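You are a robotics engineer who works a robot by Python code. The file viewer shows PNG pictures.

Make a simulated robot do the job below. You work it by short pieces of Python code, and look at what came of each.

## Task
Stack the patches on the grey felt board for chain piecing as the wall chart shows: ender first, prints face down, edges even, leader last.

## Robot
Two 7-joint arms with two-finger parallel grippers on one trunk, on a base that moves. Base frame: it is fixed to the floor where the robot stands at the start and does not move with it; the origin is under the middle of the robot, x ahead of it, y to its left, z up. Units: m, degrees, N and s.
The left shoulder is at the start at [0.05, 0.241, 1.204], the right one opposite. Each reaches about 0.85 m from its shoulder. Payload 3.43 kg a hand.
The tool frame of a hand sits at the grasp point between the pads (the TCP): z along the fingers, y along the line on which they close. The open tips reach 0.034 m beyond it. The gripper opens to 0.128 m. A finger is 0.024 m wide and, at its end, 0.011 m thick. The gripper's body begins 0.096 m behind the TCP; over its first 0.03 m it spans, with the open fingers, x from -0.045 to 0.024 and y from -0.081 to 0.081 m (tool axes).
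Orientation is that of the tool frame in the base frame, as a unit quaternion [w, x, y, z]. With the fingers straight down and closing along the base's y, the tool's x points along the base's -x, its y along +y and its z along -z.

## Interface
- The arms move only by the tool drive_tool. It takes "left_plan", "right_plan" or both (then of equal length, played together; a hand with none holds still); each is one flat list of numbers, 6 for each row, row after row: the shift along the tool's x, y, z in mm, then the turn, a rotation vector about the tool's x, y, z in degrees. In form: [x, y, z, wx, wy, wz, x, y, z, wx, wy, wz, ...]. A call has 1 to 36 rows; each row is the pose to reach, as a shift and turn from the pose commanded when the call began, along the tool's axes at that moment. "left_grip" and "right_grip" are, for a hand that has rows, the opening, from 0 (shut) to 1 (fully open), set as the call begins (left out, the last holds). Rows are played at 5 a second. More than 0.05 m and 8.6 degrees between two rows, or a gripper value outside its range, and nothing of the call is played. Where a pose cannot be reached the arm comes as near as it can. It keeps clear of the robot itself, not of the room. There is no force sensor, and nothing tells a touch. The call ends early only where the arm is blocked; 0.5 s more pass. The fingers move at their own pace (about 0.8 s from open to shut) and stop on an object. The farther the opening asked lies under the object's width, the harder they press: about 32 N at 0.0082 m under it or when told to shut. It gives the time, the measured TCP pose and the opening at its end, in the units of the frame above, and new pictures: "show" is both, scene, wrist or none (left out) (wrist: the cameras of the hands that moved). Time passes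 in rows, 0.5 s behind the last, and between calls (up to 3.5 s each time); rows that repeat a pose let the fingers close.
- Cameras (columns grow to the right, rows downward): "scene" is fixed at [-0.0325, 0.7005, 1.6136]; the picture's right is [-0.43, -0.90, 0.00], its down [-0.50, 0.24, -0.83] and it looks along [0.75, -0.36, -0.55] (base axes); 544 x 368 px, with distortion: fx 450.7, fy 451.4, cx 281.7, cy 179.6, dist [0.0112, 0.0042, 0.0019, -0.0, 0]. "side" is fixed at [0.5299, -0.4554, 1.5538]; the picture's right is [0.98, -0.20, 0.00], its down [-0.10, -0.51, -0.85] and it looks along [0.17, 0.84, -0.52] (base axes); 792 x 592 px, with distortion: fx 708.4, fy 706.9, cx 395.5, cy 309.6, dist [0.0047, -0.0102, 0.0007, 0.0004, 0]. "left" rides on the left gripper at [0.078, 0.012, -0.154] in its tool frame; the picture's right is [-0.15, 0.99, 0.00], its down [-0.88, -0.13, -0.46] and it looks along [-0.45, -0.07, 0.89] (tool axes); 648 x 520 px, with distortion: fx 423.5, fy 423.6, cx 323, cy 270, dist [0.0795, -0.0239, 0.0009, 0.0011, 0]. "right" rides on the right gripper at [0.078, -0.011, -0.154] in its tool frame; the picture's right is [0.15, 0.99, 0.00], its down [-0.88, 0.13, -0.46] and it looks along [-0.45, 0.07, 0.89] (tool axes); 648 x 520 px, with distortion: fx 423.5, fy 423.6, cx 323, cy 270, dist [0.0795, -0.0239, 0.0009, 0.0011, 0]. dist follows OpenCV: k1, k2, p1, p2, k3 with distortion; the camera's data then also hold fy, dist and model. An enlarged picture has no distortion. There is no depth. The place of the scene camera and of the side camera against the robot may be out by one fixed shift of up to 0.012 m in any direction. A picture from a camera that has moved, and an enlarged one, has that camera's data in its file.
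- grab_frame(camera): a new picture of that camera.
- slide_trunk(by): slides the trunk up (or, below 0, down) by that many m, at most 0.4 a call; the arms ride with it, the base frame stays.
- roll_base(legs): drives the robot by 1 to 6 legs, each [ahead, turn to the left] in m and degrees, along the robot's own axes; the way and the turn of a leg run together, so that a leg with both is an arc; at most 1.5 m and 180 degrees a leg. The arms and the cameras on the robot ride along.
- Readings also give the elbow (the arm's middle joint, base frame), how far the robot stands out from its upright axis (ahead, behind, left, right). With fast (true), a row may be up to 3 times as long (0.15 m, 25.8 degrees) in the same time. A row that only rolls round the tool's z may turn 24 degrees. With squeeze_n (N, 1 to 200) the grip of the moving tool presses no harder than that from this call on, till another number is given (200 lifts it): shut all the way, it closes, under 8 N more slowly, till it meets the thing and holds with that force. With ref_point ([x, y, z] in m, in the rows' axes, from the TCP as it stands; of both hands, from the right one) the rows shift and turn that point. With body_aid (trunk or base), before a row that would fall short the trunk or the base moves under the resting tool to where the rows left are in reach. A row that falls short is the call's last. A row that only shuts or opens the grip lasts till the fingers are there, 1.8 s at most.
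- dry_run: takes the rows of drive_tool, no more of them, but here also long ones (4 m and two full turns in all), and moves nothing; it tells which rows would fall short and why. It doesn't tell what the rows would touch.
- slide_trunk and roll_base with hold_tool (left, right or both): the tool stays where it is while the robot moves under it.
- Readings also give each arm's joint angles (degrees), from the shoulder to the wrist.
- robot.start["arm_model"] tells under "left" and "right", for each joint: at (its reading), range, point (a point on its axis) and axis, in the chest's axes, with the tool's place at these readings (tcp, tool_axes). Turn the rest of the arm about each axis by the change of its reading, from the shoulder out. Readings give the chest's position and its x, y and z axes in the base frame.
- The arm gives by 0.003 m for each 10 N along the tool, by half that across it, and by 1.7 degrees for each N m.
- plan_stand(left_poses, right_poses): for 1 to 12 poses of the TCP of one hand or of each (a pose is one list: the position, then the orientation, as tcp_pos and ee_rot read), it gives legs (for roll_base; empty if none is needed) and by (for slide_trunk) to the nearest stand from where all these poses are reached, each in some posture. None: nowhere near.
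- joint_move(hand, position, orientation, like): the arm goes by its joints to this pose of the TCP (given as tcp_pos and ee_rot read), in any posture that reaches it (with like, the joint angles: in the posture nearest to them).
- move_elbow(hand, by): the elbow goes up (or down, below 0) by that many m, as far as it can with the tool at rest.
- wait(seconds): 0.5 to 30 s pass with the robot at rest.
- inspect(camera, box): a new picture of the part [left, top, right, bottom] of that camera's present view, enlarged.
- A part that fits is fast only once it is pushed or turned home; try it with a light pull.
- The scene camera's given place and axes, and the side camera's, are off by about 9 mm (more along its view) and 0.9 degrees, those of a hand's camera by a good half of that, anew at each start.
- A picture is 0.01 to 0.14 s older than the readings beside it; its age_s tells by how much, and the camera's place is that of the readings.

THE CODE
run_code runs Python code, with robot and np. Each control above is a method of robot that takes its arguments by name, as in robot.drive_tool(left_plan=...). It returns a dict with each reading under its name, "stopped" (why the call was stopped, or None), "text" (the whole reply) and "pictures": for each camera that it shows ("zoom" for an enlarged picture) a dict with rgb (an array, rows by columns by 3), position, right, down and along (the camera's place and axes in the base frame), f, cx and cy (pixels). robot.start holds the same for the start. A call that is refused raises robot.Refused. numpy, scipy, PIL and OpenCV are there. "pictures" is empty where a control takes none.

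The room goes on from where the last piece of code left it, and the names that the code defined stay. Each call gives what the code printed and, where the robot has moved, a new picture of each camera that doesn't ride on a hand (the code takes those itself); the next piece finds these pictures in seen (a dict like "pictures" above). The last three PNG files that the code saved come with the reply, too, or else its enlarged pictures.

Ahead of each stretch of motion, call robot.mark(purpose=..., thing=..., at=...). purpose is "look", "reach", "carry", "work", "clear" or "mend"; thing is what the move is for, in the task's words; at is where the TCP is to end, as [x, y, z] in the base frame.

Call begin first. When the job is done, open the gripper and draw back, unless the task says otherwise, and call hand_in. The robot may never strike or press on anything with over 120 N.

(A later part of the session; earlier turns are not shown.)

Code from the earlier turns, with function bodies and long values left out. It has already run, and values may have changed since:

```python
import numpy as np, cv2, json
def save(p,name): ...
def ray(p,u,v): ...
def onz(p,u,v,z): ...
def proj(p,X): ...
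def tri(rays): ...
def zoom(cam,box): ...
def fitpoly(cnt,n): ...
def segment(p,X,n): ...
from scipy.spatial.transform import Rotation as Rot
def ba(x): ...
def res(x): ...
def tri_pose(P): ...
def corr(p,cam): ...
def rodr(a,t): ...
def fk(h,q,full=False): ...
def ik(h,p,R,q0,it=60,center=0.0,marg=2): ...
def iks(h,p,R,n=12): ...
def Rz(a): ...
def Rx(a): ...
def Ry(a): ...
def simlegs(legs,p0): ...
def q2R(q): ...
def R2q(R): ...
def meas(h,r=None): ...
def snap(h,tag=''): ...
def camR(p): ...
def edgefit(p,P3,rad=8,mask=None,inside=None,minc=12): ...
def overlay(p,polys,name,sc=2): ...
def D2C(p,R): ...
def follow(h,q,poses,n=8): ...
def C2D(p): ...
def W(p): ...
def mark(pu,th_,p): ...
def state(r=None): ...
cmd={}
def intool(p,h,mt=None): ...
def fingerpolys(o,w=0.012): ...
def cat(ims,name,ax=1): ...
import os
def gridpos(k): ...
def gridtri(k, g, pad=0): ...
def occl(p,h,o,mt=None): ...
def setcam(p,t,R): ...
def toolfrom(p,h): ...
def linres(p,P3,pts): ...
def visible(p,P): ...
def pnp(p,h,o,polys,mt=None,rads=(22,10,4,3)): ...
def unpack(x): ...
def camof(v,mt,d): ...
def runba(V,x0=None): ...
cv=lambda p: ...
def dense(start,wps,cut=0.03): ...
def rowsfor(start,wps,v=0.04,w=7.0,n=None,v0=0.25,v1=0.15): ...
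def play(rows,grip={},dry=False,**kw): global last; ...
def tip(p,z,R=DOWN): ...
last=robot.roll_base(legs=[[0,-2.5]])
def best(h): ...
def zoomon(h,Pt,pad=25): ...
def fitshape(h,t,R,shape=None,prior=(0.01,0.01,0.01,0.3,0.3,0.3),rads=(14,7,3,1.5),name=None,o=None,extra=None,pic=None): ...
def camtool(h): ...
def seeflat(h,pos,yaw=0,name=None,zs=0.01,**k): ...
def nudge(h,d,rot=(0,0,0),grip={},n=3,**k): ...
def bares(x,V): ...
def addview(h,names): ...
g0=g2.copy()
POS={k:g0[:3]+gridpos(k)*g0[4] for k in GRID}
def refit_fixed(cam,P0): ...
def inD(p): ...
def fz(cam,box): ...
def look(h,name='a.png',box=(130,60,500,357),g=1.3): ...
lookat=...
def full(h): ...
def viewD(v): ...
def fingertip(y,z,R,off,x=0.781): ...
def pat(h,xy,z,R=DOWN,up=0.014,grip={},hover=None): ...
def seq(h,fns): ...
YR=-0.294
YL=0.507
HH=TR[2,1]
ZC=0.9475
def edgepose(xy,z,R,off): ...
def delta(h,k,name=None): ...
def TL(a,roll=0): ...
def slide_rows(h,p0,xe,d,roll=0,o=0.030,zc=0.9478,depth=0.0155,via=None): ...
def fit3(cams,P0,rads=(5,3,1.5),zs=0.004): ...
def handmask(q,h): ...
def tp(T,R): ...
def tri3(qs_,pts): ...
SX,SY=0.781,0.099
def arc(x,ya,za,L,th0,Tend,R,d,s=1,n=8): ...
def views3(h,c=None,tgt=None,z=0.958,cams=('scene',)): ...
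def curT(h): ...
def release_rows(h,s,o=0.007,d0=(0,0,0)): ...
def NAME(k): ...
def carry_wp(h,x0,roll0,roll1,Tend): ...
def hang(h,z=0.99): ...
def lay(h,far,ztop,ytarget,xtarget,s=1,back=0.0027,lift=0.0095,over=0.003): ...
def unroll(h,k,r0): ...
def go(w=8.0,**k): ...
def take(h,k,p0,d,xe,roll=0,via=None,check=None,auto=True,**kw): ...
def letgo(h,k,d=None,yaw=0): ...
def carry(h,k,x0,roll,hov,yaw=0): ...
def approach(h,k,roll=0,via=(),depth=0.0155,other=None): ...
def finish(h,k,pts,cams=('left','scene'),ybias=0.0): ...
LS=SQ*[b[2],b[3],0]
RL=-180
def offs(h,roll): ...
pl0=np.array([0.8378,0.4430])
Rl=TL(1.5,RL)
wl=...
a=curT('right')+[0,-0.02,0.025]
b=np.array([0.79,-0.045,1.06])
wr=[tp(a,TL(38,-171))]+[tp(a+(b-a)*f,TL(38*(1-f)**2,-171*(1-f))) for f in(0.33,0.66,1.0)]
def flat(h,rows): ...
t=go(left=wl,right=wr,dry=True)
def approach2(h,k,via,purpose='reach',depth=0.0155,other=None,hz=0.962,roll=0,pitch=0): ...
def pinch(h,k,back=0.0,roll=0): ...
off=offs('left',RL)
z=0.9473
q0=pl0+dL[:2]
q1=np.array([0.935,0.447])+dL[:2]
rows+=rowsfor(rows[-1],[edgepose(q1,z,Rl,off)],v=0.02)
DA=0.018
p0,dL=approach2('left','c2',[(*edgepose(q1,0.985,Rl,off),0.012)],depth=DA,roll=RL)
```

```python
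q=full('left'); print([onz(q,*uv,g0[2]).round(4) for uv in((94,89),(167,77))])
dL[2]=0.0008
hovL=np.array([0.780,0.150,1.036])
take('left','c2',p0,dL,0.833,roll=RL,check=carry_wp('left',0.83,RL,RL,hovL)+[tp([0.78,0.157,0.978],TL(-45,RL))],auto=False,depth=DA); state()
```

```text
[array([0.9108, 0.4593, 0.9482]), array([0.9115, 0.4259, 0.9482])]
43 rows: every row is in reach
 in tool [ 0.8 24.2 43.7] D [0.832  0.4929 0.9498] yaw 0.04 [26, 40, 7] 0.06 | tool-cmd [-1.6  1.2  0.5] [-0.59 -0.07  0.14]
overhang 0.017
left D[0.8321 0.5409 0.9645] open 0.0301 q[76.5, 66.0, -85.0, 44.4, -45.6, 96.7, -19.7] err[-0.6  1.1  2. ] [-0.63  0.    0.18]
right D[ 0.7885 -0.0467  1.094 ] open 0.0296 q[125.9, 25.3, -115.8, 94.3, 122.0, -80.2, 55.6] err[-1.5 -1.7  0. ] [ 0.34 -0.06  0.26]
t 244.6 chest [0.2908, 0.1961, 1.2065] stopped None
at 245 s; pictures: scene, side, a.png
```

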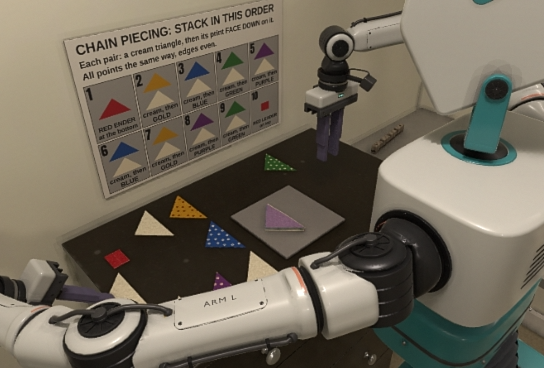

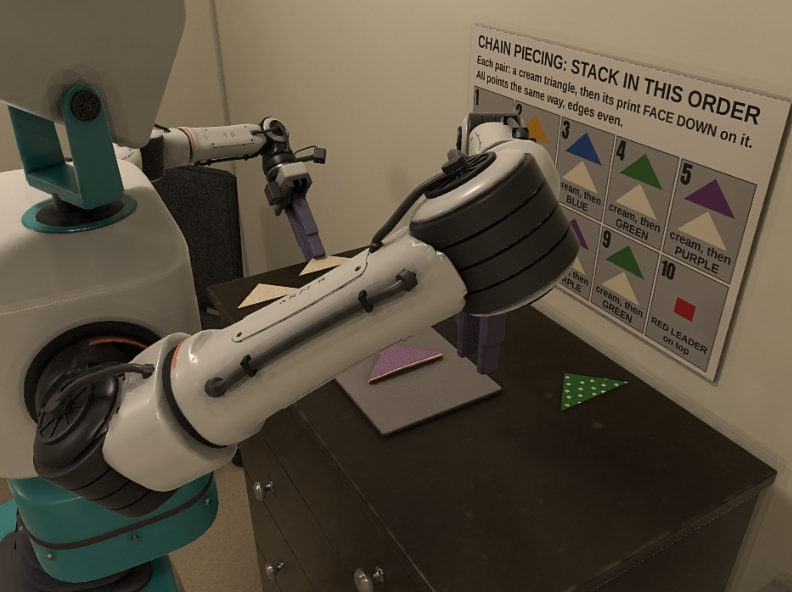

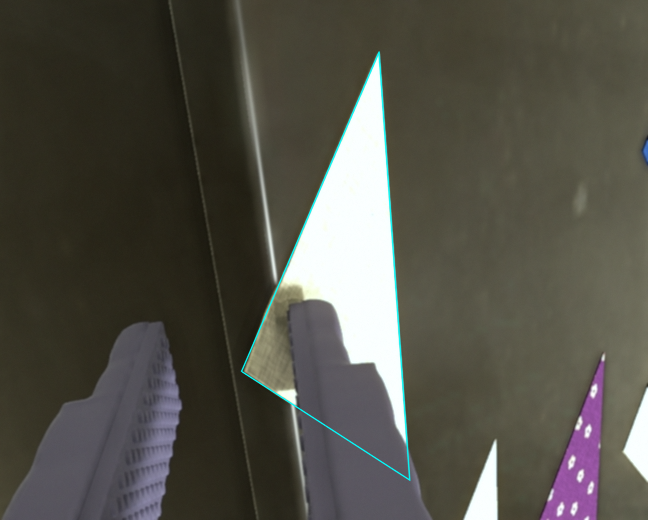

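```python
pinch('left','c2',roll=RL)
import shutil; shutil.copy('b.png','grip.png')
assert 0.001<last['left_opening']<0.004
def carry(h,k,x0,roll,hov,yaw=0,roll0=0):
    wp=carry_wp(h,x0,roll0,roll,hov); wp[-1]=tp(hov,Rz(yaw)@wp[-1][1])
    if 'short' in go(dry=True,**{h:wp}): raise RuntimeError('reach')
    mark('carry',NAME(k),wp[-1][0]-[0,0,0.055]); go(**{h:wp}); state()
```

```text
left D[0.831  0.5312 0.977 ] open 0.0018 q[80.8, 67.8, -89.5, 49.0, -44.0, 95.1, -17.0] err[-1.7 -1.   1.4] [-0.23 -0.02  0.27]
right D[ 0.7886 -0.0467  1.0939] open 0.0296 q[126.0, 25.3, -115.7, 94.2, 122.1, -80.4, 55.5] err[-1.4 -1.7 -0.1] [ 0.34 -0.06  0.26]
t 248.2 chest [0.29, 0.1959, 1.2054] stopped None
at 248 s; pictures: scene, side, b.png, grip.png
```

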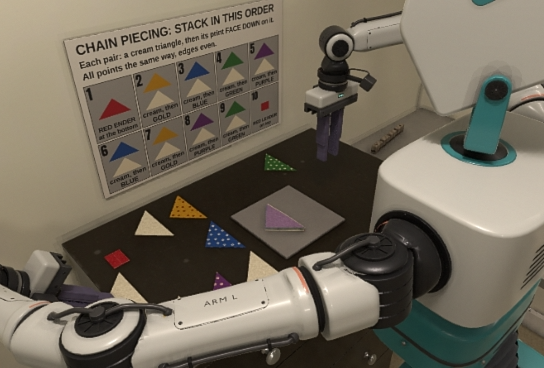

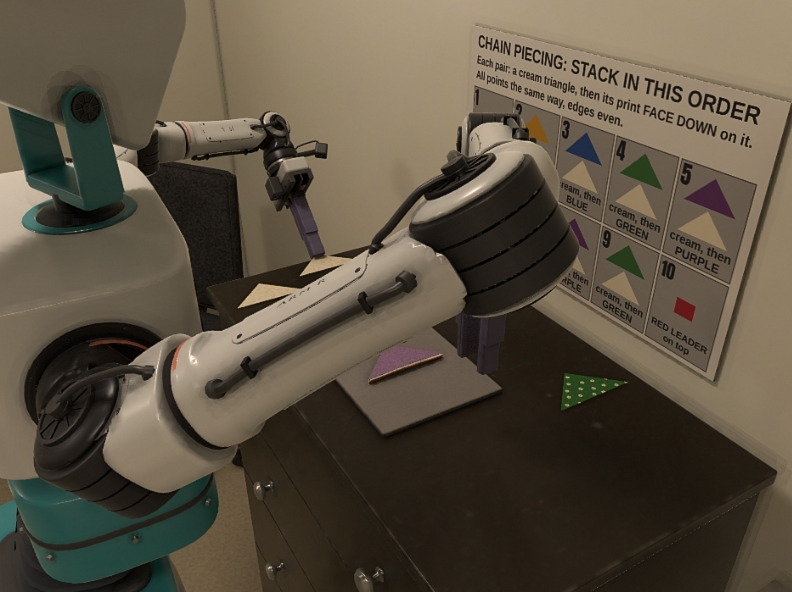

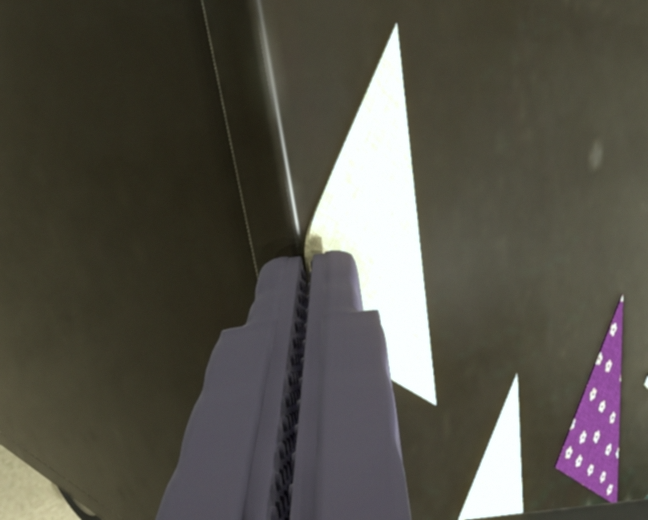

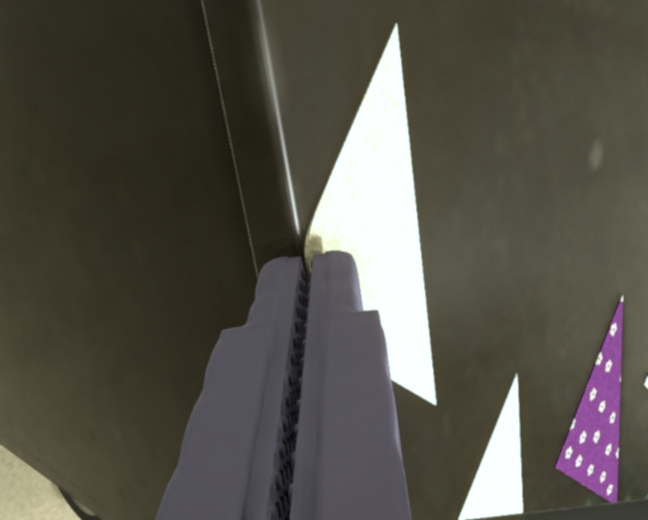

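```python
os.remove('grip.png')
hovL=np.array([0.780,0.115,1.036])
carry('left','c2',0.83,RL,hovL,roll0=RL)
def hangL(z=1.0):
    c=np.array([SX,SY+0.015,z]); Q={}
    Q['right']=lookat('right',c,'a.png',r=0.095,g=1); Q['side']=lookat('side',c,'b.png',r=0.08,g=1.1); Q['scene']=lookat('scene',c,'c.png',g=1.1)
    p,R=camtool('left'); print('T',(p+R[:,2]*0.034).round(4),'cmdT',curT('left').round(4)); return Q
Q=hangL()
```

```text
15 rows: every row is in reach
left D[0.7799 0.1375 1.0601] open 0.0018 q[93.2, 54.1, -89.9, 111.1, -61.4, 53.7, 52.0] err[-0.1 -1.6  0.1] [-0.21  0.08  0.23]
right D[ 0.7887 -0.0465  1.0938] open 0.0296 q[125.9, 25.3, -115.6, 94.1, 122.0, -80.5, 55.5] err[-1.3 -1.5 -0.2] [ 0.34 -0.06  0.26]
t 251.7 chest [0.29, 0.1962, 1.2049] stopped None
T [0.7787 0.1143 1.0358] cmdT [0.78  0.115 1.036]
at 252 s; pictures: scene, side, a.png, b.png, c.png
```

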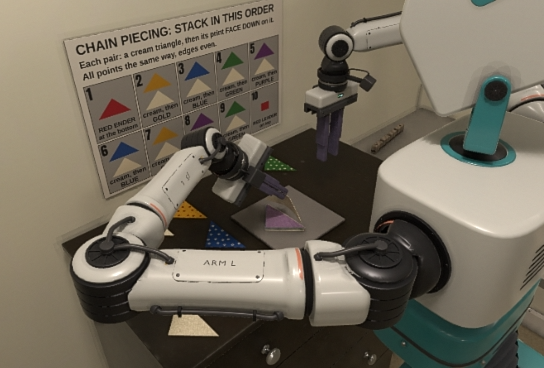

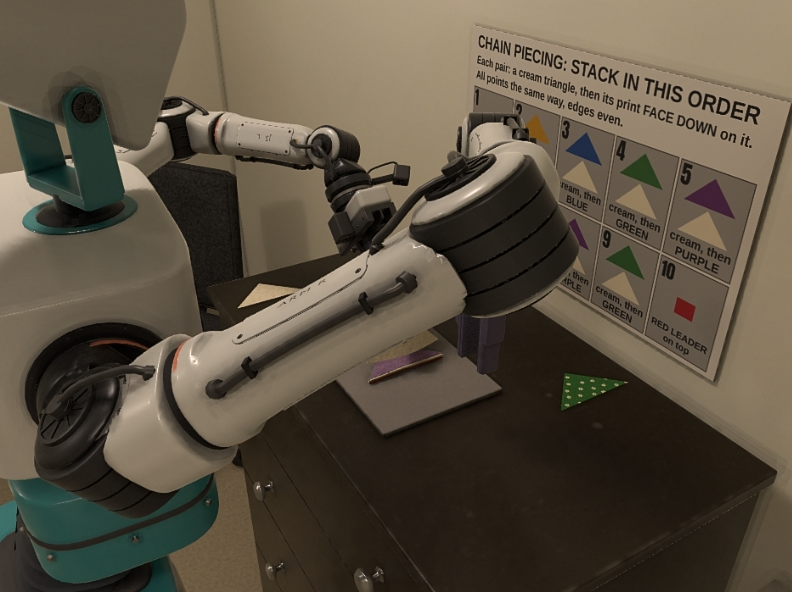

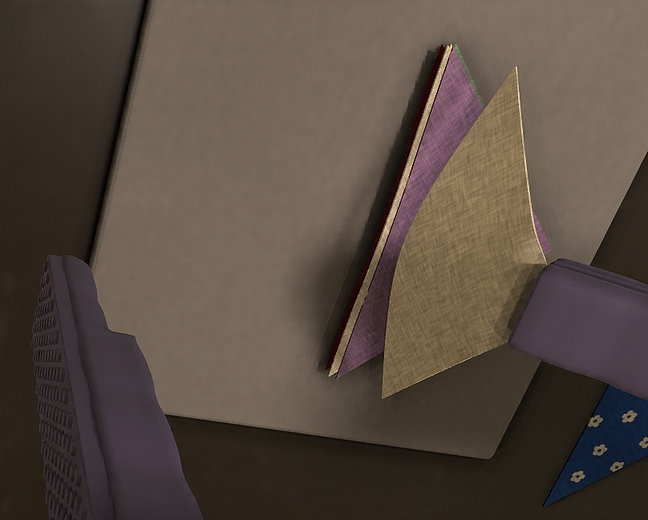

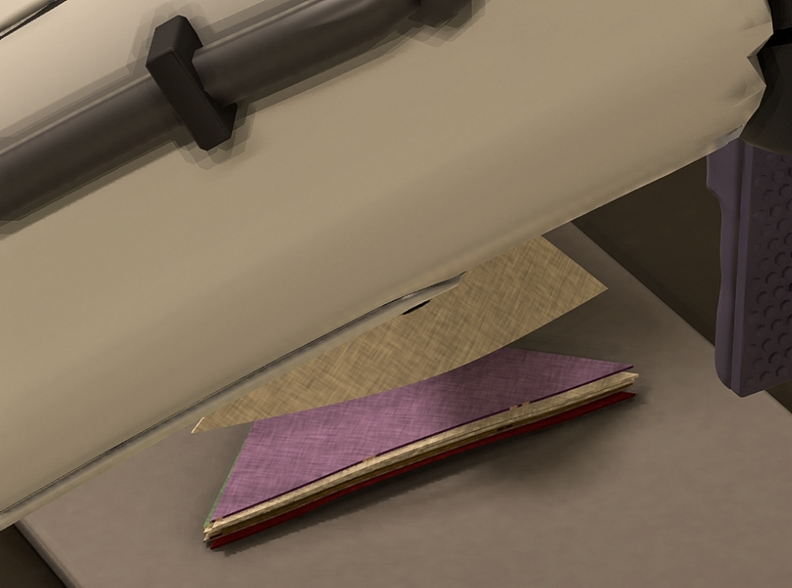

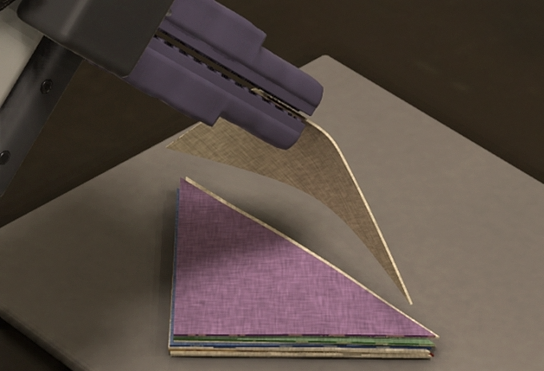

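```python
cams=[Q['right'],Q['side'],Q['scene']]
PH=tri3(cams,[[(517,66),(192,433),(411,303)],[(383,398),(607,289),(167,148)],[(456,45),(215,518),(431,335)],[(337,377),(633,365),(180,178)]])
tri3(cams,[[(517,66),None,(411,303)],[(383,398),None,(167,148)],[(456,45),None,(431,335)],[(337,377),None,(180,178)],[None,(215,518),(431,335)],[None,(633,365),(180,178)]])
def onx(q,uv,x): o,d=ray(q,*uv); return o+d*(x-o[0])/d[0]
for uv in[(405,240),(400,255),(396,270)]:
    for uv2 in [(400,385),(430,377),(460,367)]:
        X,e=tri([ray(Q['right'],*uv),ray(Q['side'],*uv2)]); print(uv,uv2,X.round(4),round(e[0]*1e3,1))
```

```text
[0.7217 0.1106 0.983 ] [1.4 1.  0.7]
[0.8412 0.1108 0.9836] [1.  0.4 0.7]
[0.7207 0.1    0.964 ] [0.5 0.5 0.2]
[0.8441 0.1019 0.9641] [1.  0.7 0.5]
[0.7223 0.1101 0.9828] [1. 1.]
[0.8415 0.1107 0.9834] [0.8 0.8]
[0.7208 0.0998 0.9634] [0.1 0.1]
[0.8447 0.1015 0.9635] [0.5 0.5]
[0.7207 0.1003 0.9642] [0.2 0.2]
[0.8434 0.1023 0.9643] [0.2 0.2]
(405, 240) (400, 385) [0.7789 0.1008 0.9814] 4.8
(405, 240) (430, 377) [0.7802 0.0953 0.9872] 1.3
(405, 240) (460, 367) [0.781  0.0891 0.9943] 2.0
(400, 255) (400, 385) [0.7837 0.1046 0.9774] 7.0
(400, 255) (430, 377) [0.7851 0.0994 0.9828] 3.4
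(400, 255) (460, 367) [0.7859 0.0934 0.9896] 0.1
(396, 270) (400, 385) [0.7886 0.1086 0.9733] 9.1
(396, 270) (430, 377) [0.7901 0.1037 0.9783] 5.5
(396, 270) (460, 367) [0.7911 0.0979 0.9848] 1.9
at 252 s; pictures: none, as the robot has not moved
```

```python
lay('left',(PH[0]+PH[1])/2,0.9648,0.101,0.782,s=-1,back=0.0075,lift=0.012,over=0.001)
def viewsL(z=0.965):
    c=np.array([SX,SY+0.028,z]); Q={}
    for cam,n in zip(('right','side','scene'),('a.png','b.png','c.png')): Q[cam]=lookat(cam,c,n,r=0.075 if cam!='side' else 0.065,g=1.05)
    return Q
Q=viewsL()
```

```text
L 0.0529 th 85.3 dx 0.0015
left D[0.7812 0.1695 1.0012] open 0.0018 q[86.8, 58.8, -93.0, 110.8, -62.0, 50.2, 42.6] err[ 0.7 -0.9  0.4] [-0.21  0.08  0.23]
right D[ 0.7887 -0.0465  1.0939] open 0.0296 q[126.0, 25.3, -115.5, 94.1, 122.1, -80.6, 55.5] err[-1.3 -1.5 -0.1] [ 0.34 -0.06  0.26]
t 254.7 chest [0.2902, 0.1968, 1.2045] stopped None
at 255 s; pictures: scene, side, a.png, b.png, c.png
```

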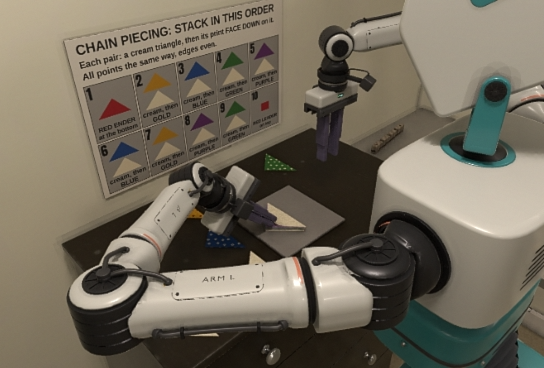

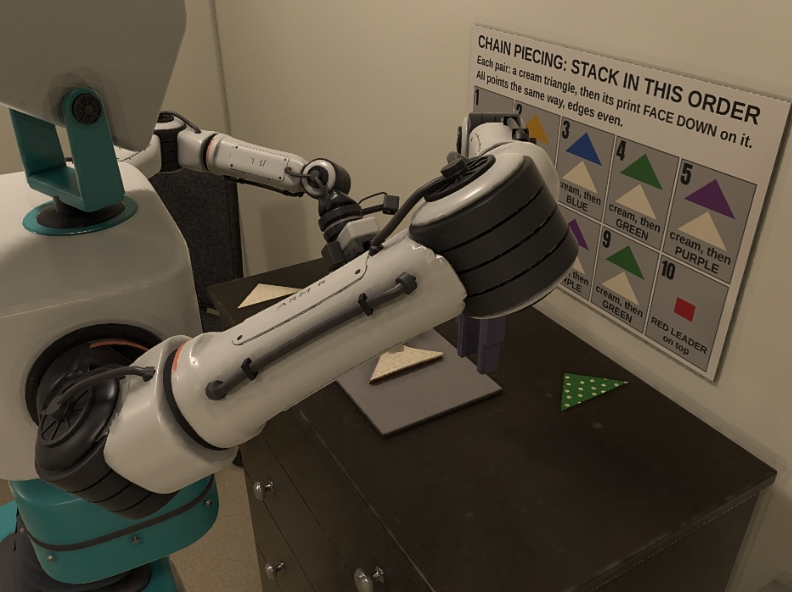

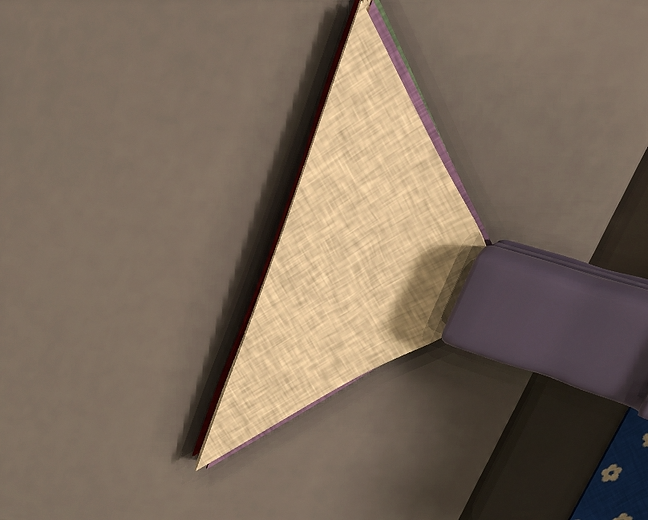

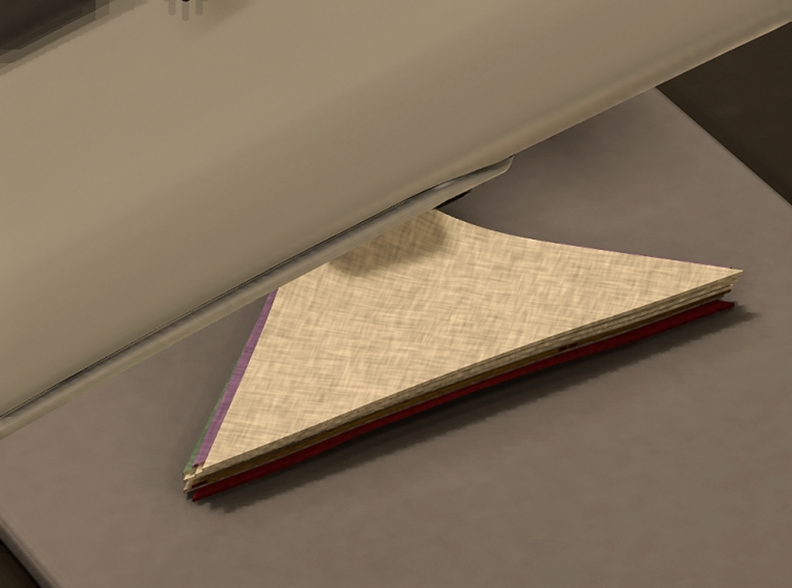

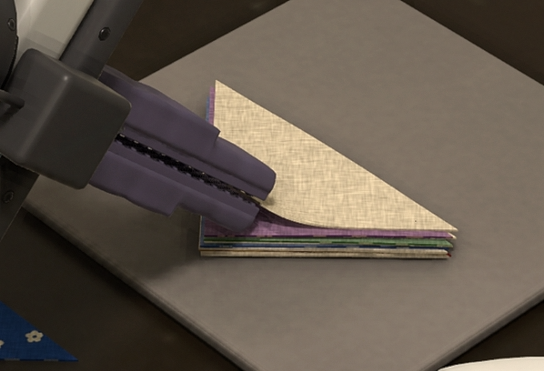

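```python
cams=[Q['right'],Q['side'],Q['scene']]
PH=tri3(cams,[[(361,7),(200,466),(458,229)],[(196,471),(745,269),(216,79)]])
```

```text
[0.721  0.0965 0.9652] [2.3 1.7 1.1]
[0.8451 0.098  0.9655] [1.3 0.9 0.7]
at 255 s; pictures: none, as the robot has not moved
```

```python
nudge('left',[-0.001,0.0038,0],n=3); state()
Q=viewsL()
```

```text
left D[0.7787 0.174  1.0012] open 0.0018 q[86.7, 59.5, -92.9, 111.1, -61.7, 50.5, 42.1] err[-0.9 -0.2  0.4] [-0.21  0.08  0.23]
right D[ 0.7887 -0.0465  1.0938] open 0.0296 q[126.0, 25.3, -115.5, 94.1, 122.1, -80.6, 55.5] err[-1.3 -1.5 -0.2] [ 0.34 -0.06  0.26]
t 255.4 chest [0.2902, 0.1968, 1.2045] stopped None
at 255 s; pictures: scene, side, a.png, b.png, c.png
```

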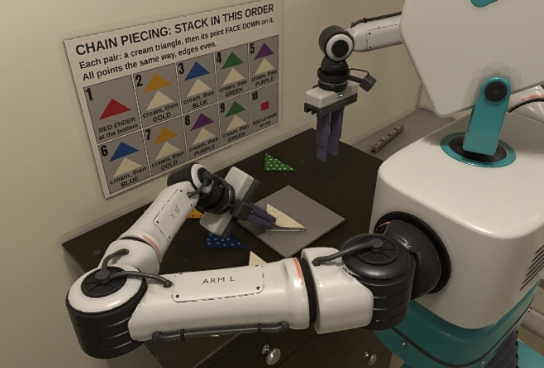

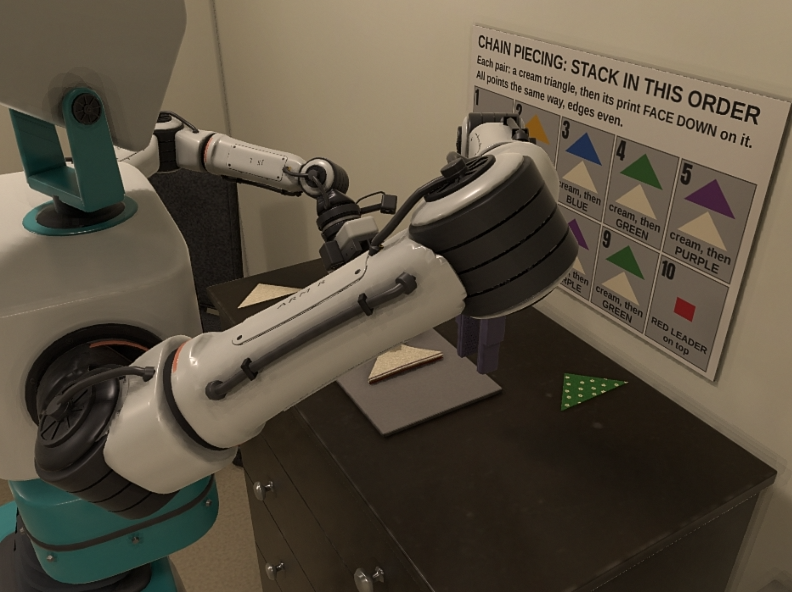

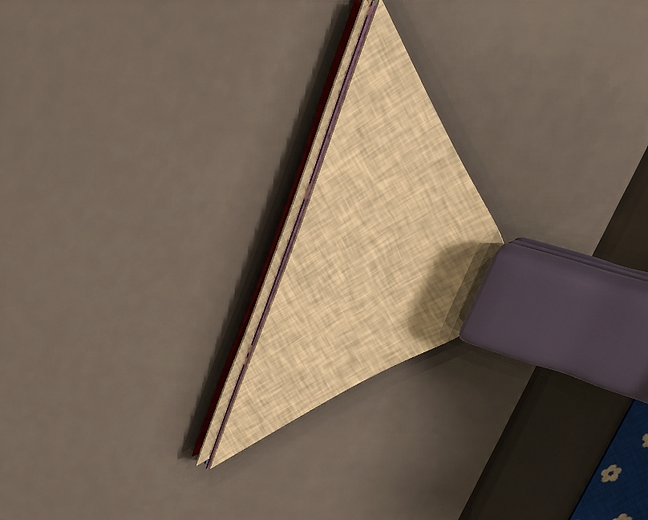

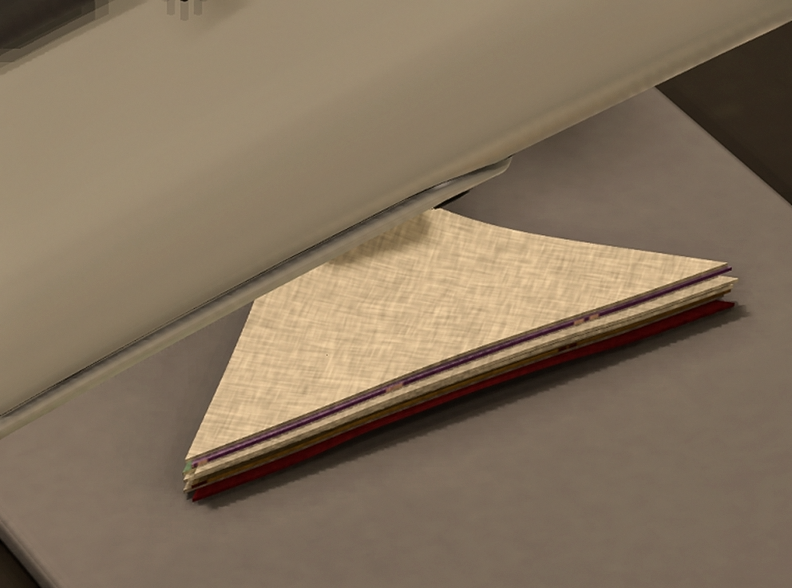

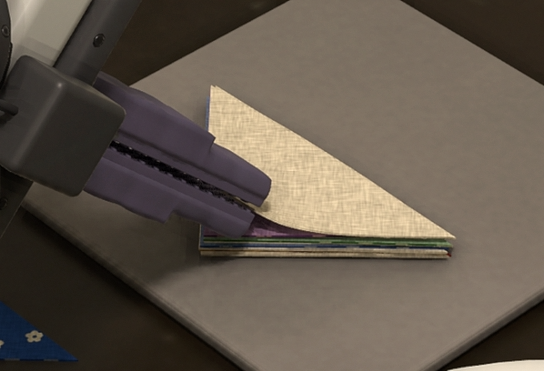

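```python
cams=[Q['right'],Q['side'],Q['scene']]
PH=tri3(cams,[[None,(185,460),(455,237)],[(211,468),(728,263),(211,84)]])
letgo('left','c2')
Q=viewsL()
```

```text
[0.7177 0.1003 0.9657] [0.4 0.4]
[0.8436 0.1018 0.9656] [1.2 0.9 0.5]
left D[0.7794 0.1982 1.0191] open 0.0075 q[87.8, 63.1, -90.9, 110.8, -58.7, 54.7, 39.6] err[-0.1 -1.1  0.3] [-0.21  0.08  0.23]
right D[ 0.7887 -0.0466  1.0938] open 0.0296 q[126.0, 25.3, -115.5, 94.1, 122.1, -80.6, 55.5] err[-1.3 -1.6 -0.2] [0.25 0.07 0.26]
t 257.4 chest [0.2903, 0.1968, 1.2045] stopped None
at 257 s; pictures: scene, side, a.png, b.png, c.png
```

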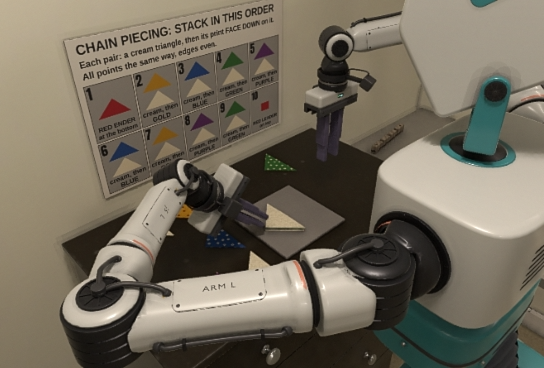

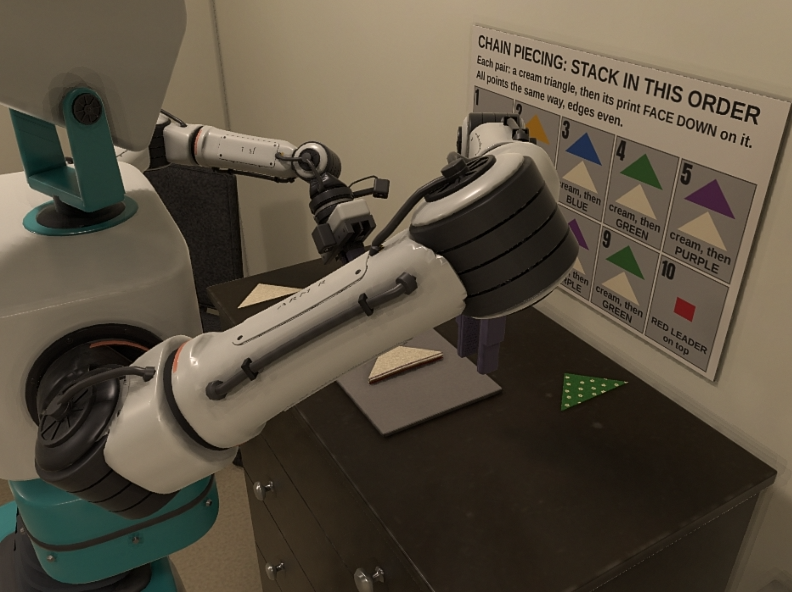

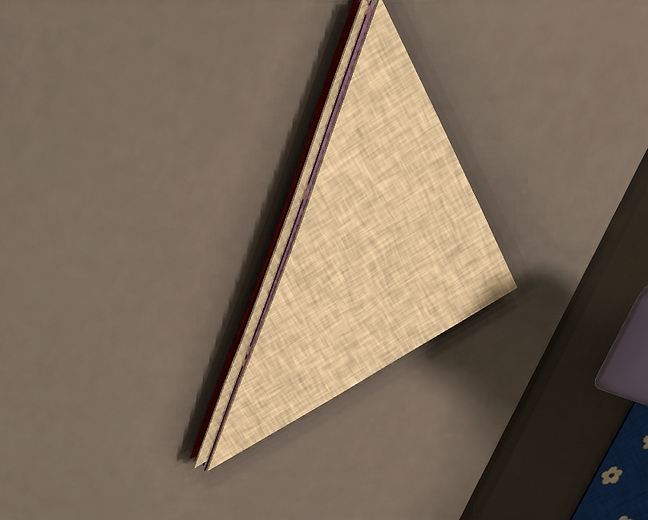

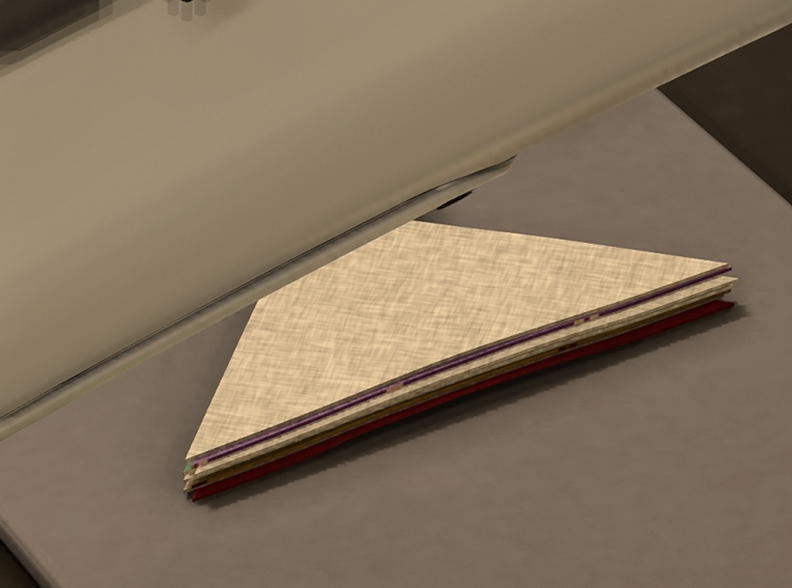

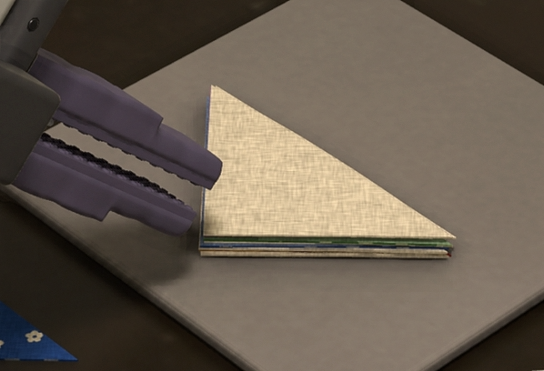

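```python
print(tri3([Q['right'],Q['scene']],[[(517,287),(205,235)]]))
def take(h,k,p0,d,xe,roll=0,via=None,check=None,auto=True,rows=None,**kw):
    A,Cq=rows or slide_rows(h,p0,xe,d,roll,via=via,**kw); s=1 if h=='right' else -1
    if check:
        t=play({h:A+Cq+rowsfor(Cq[-1],check)},dry=True)
        if 'short' in t: raise RuntimeError('reach')
    mark('work',NAME(k),A[-1][0]); play({h:A})
    dep=kw.get('depth',0.0155); ye=YR if s>0 else YL
    X,yaw,p,R=seeflat(h,np.array([xe,ye-s*(dep-0.003)+s*HH,g0[2]]),zs=0.002,name='a.png'); ov=s*(ye-(X[1]-s*HH)); print('overhang',round(ov,4))
    if abs(ov-(dep-0.003))>0.007 or abs(yaw)>4: raise RuntimeError('check the slide')
    ex=ov-(dep-0.003)
    if auto: pinch(h,k,back=0.6*ex if (ex>0.0035 and s>0) else 0,roll=roll)
p0,dL=approach2('left','blueL',[tp([0.80,0.225,1.015],TL(-33,RL))],depth=DA,roll=RL); dL[2]=0.0007
hovL=np.array([0.780,0.110,1.037])
take('left','blueL',p0,dL,0.833,roll=RL,check=carry_wp('left',0.83,RL,0,hovL)+[tp([0.78,0.15,0.978],TL(-45,0))],depth=DA)
```

```text
[0.7812 0.1626 0.9645] [1.1 1.1]
[[0.78115061 0.16259835 0.96452227]]
10 rows: every row is in reach
left D[0.8362 0.2835 0.9965] open 0.0295 q[103.4, 42.8, -103.0, 95.7, -81.1, 86.5, 54.5] err[-1.6 -0.7  0.1] [-0.18  0.24  0.15]
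right D[ 0.7887 -0.0465  1.0938] open 0.0296 q[126.2, 25.3, -115.4, 93.9, 122.3, -80.9, 55.4] err[-1.3 -1.5 -0.2] [ 0.34 -0.06  0.26]
t 259.9 chest [0.2907, 0.1958, 1.202] stopped None
 in tool [ 0.7 26.6 46.8] D [0.835  0.2584 0.9489] yaw 0.08 [31, 38, 9] 0.05 | tool-cmd [-3.4 -0.1 -0.1] [-0.34  0.21  0.2 ]
 cmd = real + [0.7 1.8 0.6]
67 rows: every row is in reach
 in tool [-0.7 23.9 43.9] D [0.8303 0.4925 0.951 ] yaw 0.01 [24, 36, 7] 0.06 | tool-cmd [-2.6 -0.   2.5] [-0.26 -0.02 -0.13]
overhang 0.0166
left D[0.8332 0.5324 0.9772] open 0.0019 q[84.6, 67.0, -96.1, 47.7, -41.0, 94.8, -18.7] err[-0.5 -0.5  1.7] [-0.38 -0.02 -0.07]
right D[ 0.7885 -0.0466  1.0939] open 0.0296 q[125.9, 25.3, -115.5, 94.1, 122.0, -80.5, 55.5] err[-1.5 -1.6 -0.1] [ 0.34 -0.06  0.26]
t 269.4 chest [0.2905, 0.1964, 1.2056] stopped None
at 269 s; pictures: scene, side, a.png, b.png
```

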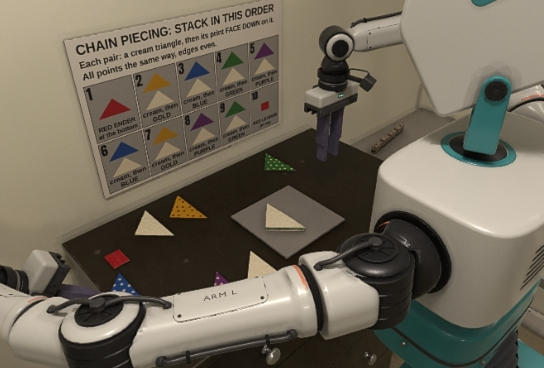

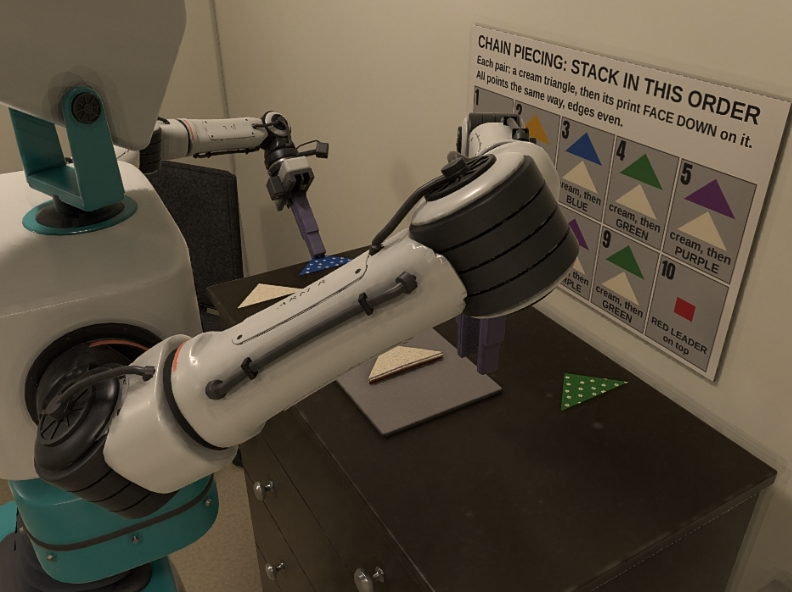

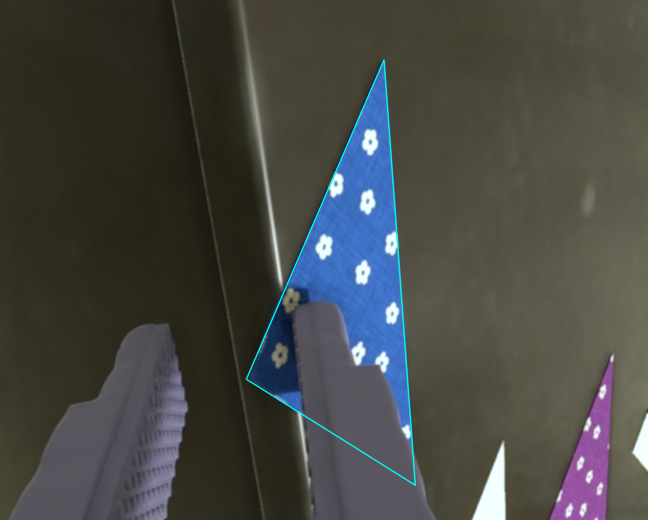

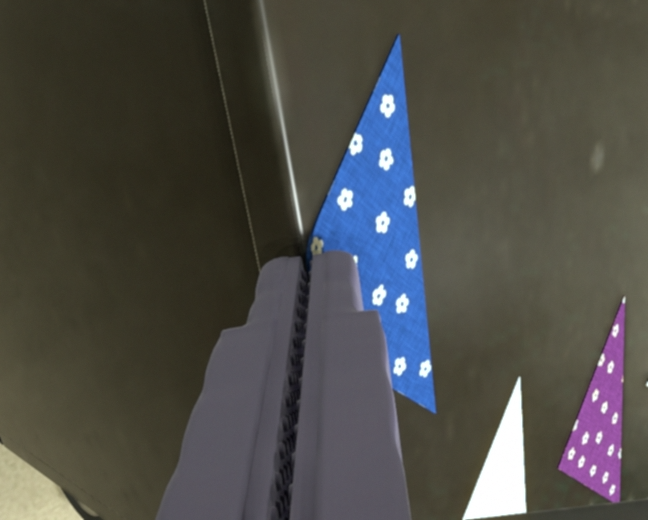

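```python
def carry_wp(h,x0,roll0,roll1,Tend):
    s=1 if h=='right' else -1; ye=YR if s>0 else YL; zc=max(1.04,Tend[2]+0.012); amp=28 if s>0 else 38
    if roll0==roll1:
        R=TL(s*45,roll0); return [tp([x0,ye+s*0.01,1.02],R),tp([Tend[0],Tend[1]-s*0.09,zc],R),tp(Tend,R)]
    wp=[tp([x0,ye+s*0.01,1.015],TL(s*(42 if s>0 else 34),roll0))]
    a=np.array([x0,ye+s*0.01,zc]); b=np.array([Tend[0],Tend[1]-s*0.01,zc])
    for f in np.linspace(0,1,7)[1:]:
        wp.append(tp(a+(b-a)*f,TL(s*(45-amp*np.sin(np.pi*f)**0.8 if f<1 else 45),roll0+(roll1-roll0)*f)))
    return wp+[tp(Tend,TL(s*45,roll1))]
carry('left','blueL',0.83,0,hovL,roll0=RL)
Q=hangL()
```

```text
29 rows: every row is in reach
left D[0.7805 0.1333 1.0612] open 0.0019 q[86.0, 53.0, -80.0, 110.7, -65.6, 58.2, -125.0] err[ 0.5 -0.7  0.2] [-0.48 -0.   -0.08]
right D[ 0.7888 -0.0465  1.0941] open 0.0296 q[126.3, 25.3, -115.3, 93.7, 122.4, -81.1, 55.3] err[-1.2 -1.5  0.1] [ 0.34 -0.06  0.26]
t 275.7 chest [0.2909, 0.196, 1.2017] stopped None
T [0.7803 0.109  1.0377] cmdT [0.78  0.11  1.037]
at 276 s; pictures: scene, side, a.png, b.png, c.png
```

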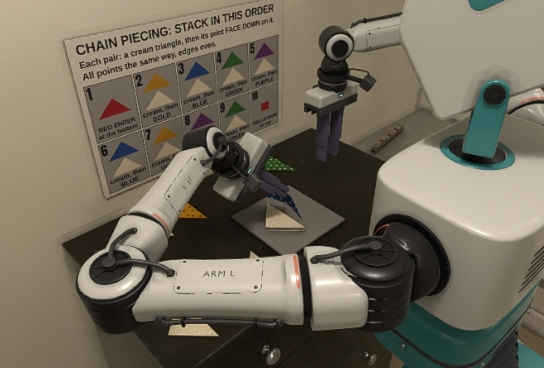

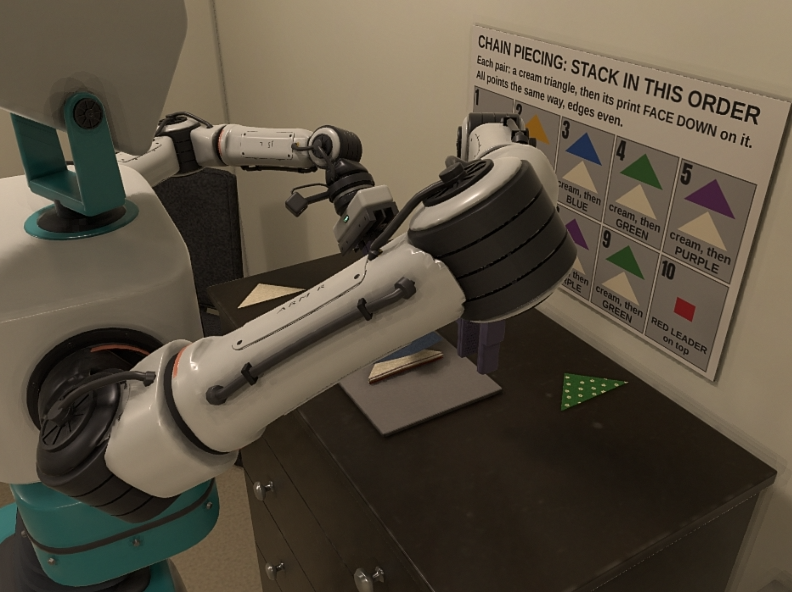

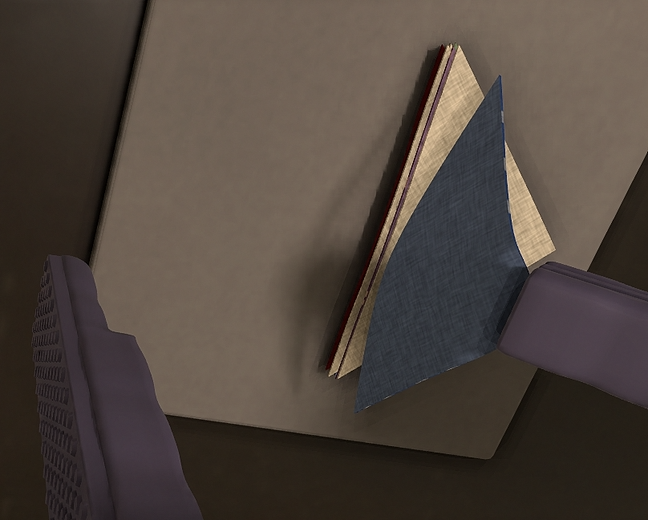

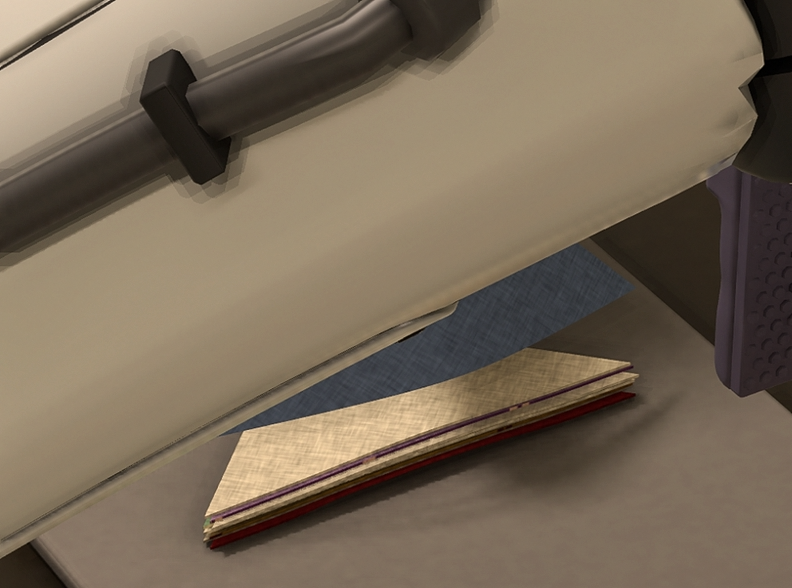

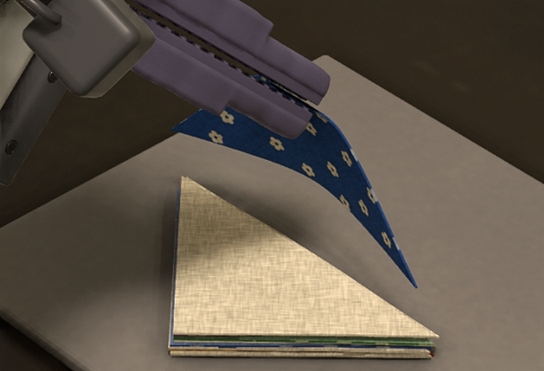

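```python
cams=[Q['right'],Q['side'],Q['scene']]
PH=tri3(cams,[[(500,74),None,(417,288)],[(356,413),(634,290),(172,131)]])
lay('left',(PH[0]+PH[1])/2,0.966,0.101,0.7815,s=-1,back=0.0040,lift=0.012,over=0.001)
Q=viewsL()
```

```text
[0.7251 0.1047 0.9845] [1.1 1.1]
[0.8466 0.1035 0.9851] [2.8 2.2 1.1]
L 0.0525 th 83.5 dx 0.0059
left D[0.7768 0.1732 1.0037] open 0.0019 q[77.8, 59.3, -80.9, 111.5, -66.3, 55.6, -134.4] err[ 1.1 -0.4  1.7] [-0.06  0.34  0.  ]
right D[ 0.7887 -0.0466  1.0938] open 0.0296 q[126.3, 25.3, -115.3, 93.7, 122.4, -81.1, 55.3] err[-1.3 -1.6 -0.2] [ 0.34 -0.06  0.26]
t 278.8 chest [0.2909, 0.196, 1.2017] stopped None
at 279 s; pictures: scene, side, a.png, b.png, c.png
```

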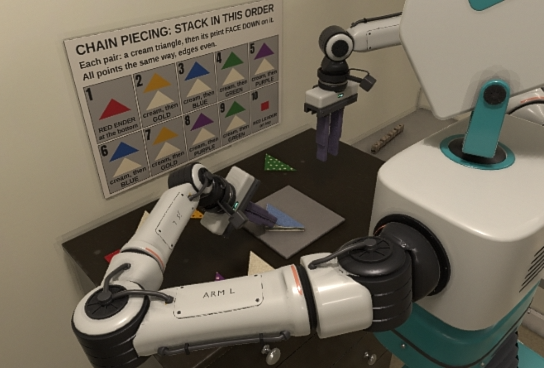

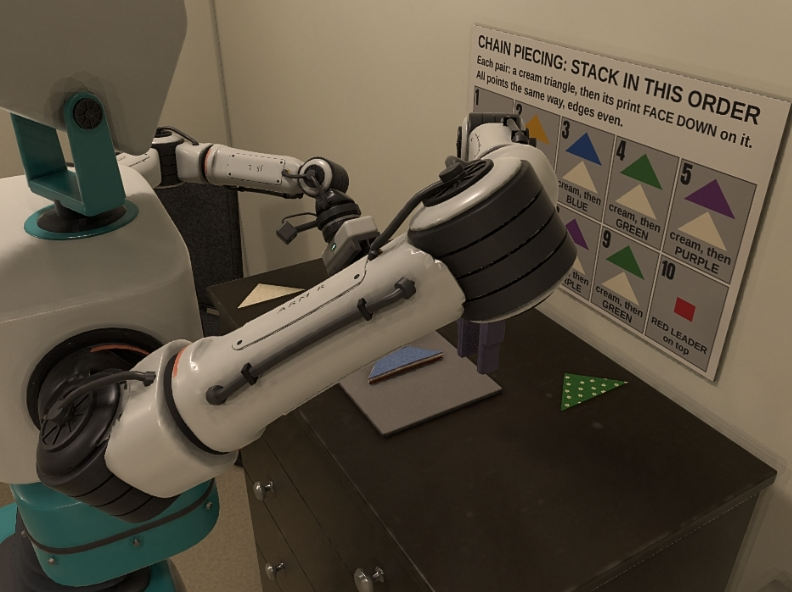

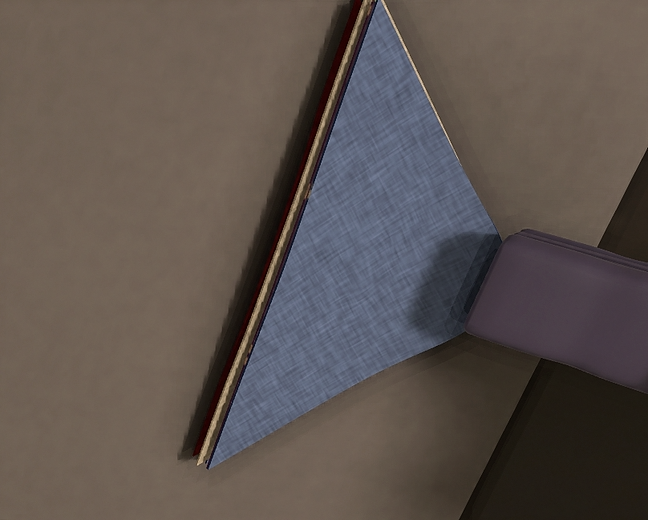

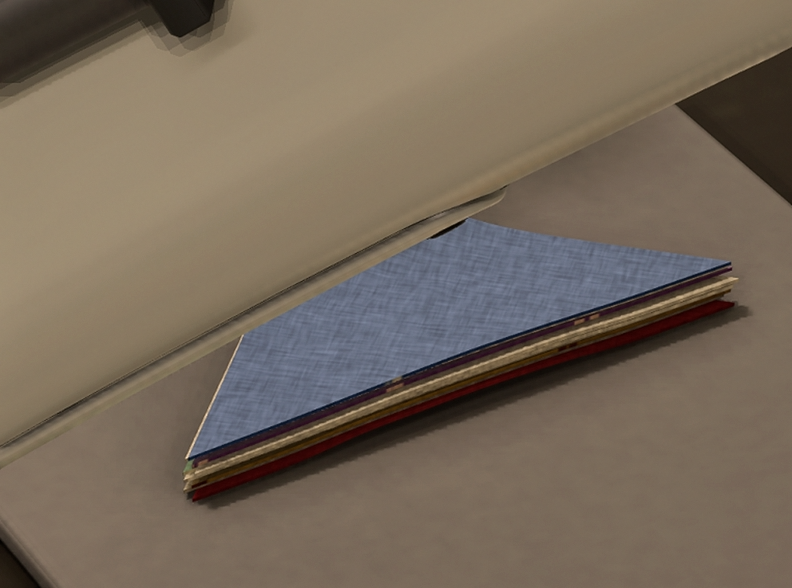

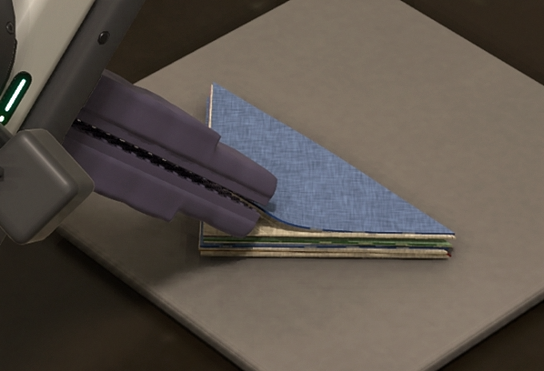

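```python
cams=[Q['right'],Q['side'],Q['scene']]
PH=tri3(cams,[[None,(189,457),(454,233)],[(209,468),(731,261),(213,82)]])
letgo('left','blueL')
Q=viewsL()
PIT=12
def cpose(xy,z,pitch,xc=-0.0105,tilt=1.5):
    R=Ry(-pitch)@TL(tilt,RL); return (np.array([xy[0]+xc,xy[1],z])-R@np.array([xc,offs('left',RL),0.034]),R)
def approach_far(k,via):
    p0=np.array([POS[k][0],POS[k][1]+HH-DA]); a={'left':list(via)+[cpose(p0,0.985,PIT),cpose(p0,0.962,PIT)]}
    rows=rowsfor(cmd['left'],a['left'],0.04,8.0)
    print('camera x max',max((p+R@[0.103,0.012,-0.14])[0] for p,R in rows).round(3))
    if 'short' in go(dry=True,**a): raise RuntimeError('reach')
    return p0,a
a=curT('left')+[0,0.02,0.025]; b=np.array([0.90,0.34,1.02])
via=[tp(a,TL(-38,-9))]+[tp(a+(b-a)*f,Ry(-PIT*f*f)@TL(-38*(1-f)**2,-9-160*f)) for f in(0.33,0.66,1.0)]
p0,plan=approach_far('c1',via)
```

```text
[0.7185 0.0999 0.9665] [0.2 0.2]
[0.8435 0.1009 0.9663] [1.1 0.8 0.6]
left D[0.7745 0.198  1.0208] open 0.0073 q[78.5, 63.2, -78.7, 111.8, -63.0, 59.2, -136.9] err[-1.1 -0.6  0.8] [-0.06  0.34  0.  ]
right D[ 0.7886 -0.0465  1.0938] open 0.0296 q[126.3, 25.3, -115.3, 93.7, 122.4, -81.1, 55.3] err[-1.4 -1.5 -0.2] [0.25 0.07 0.26]
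t 280.7 chest [0.2909, 0.196, 1.2017] stopped None
camera x max 1.042
28 rows: every row is in reach
at 281 s; pictures: scene, side, a.png, b.png, c.png
```

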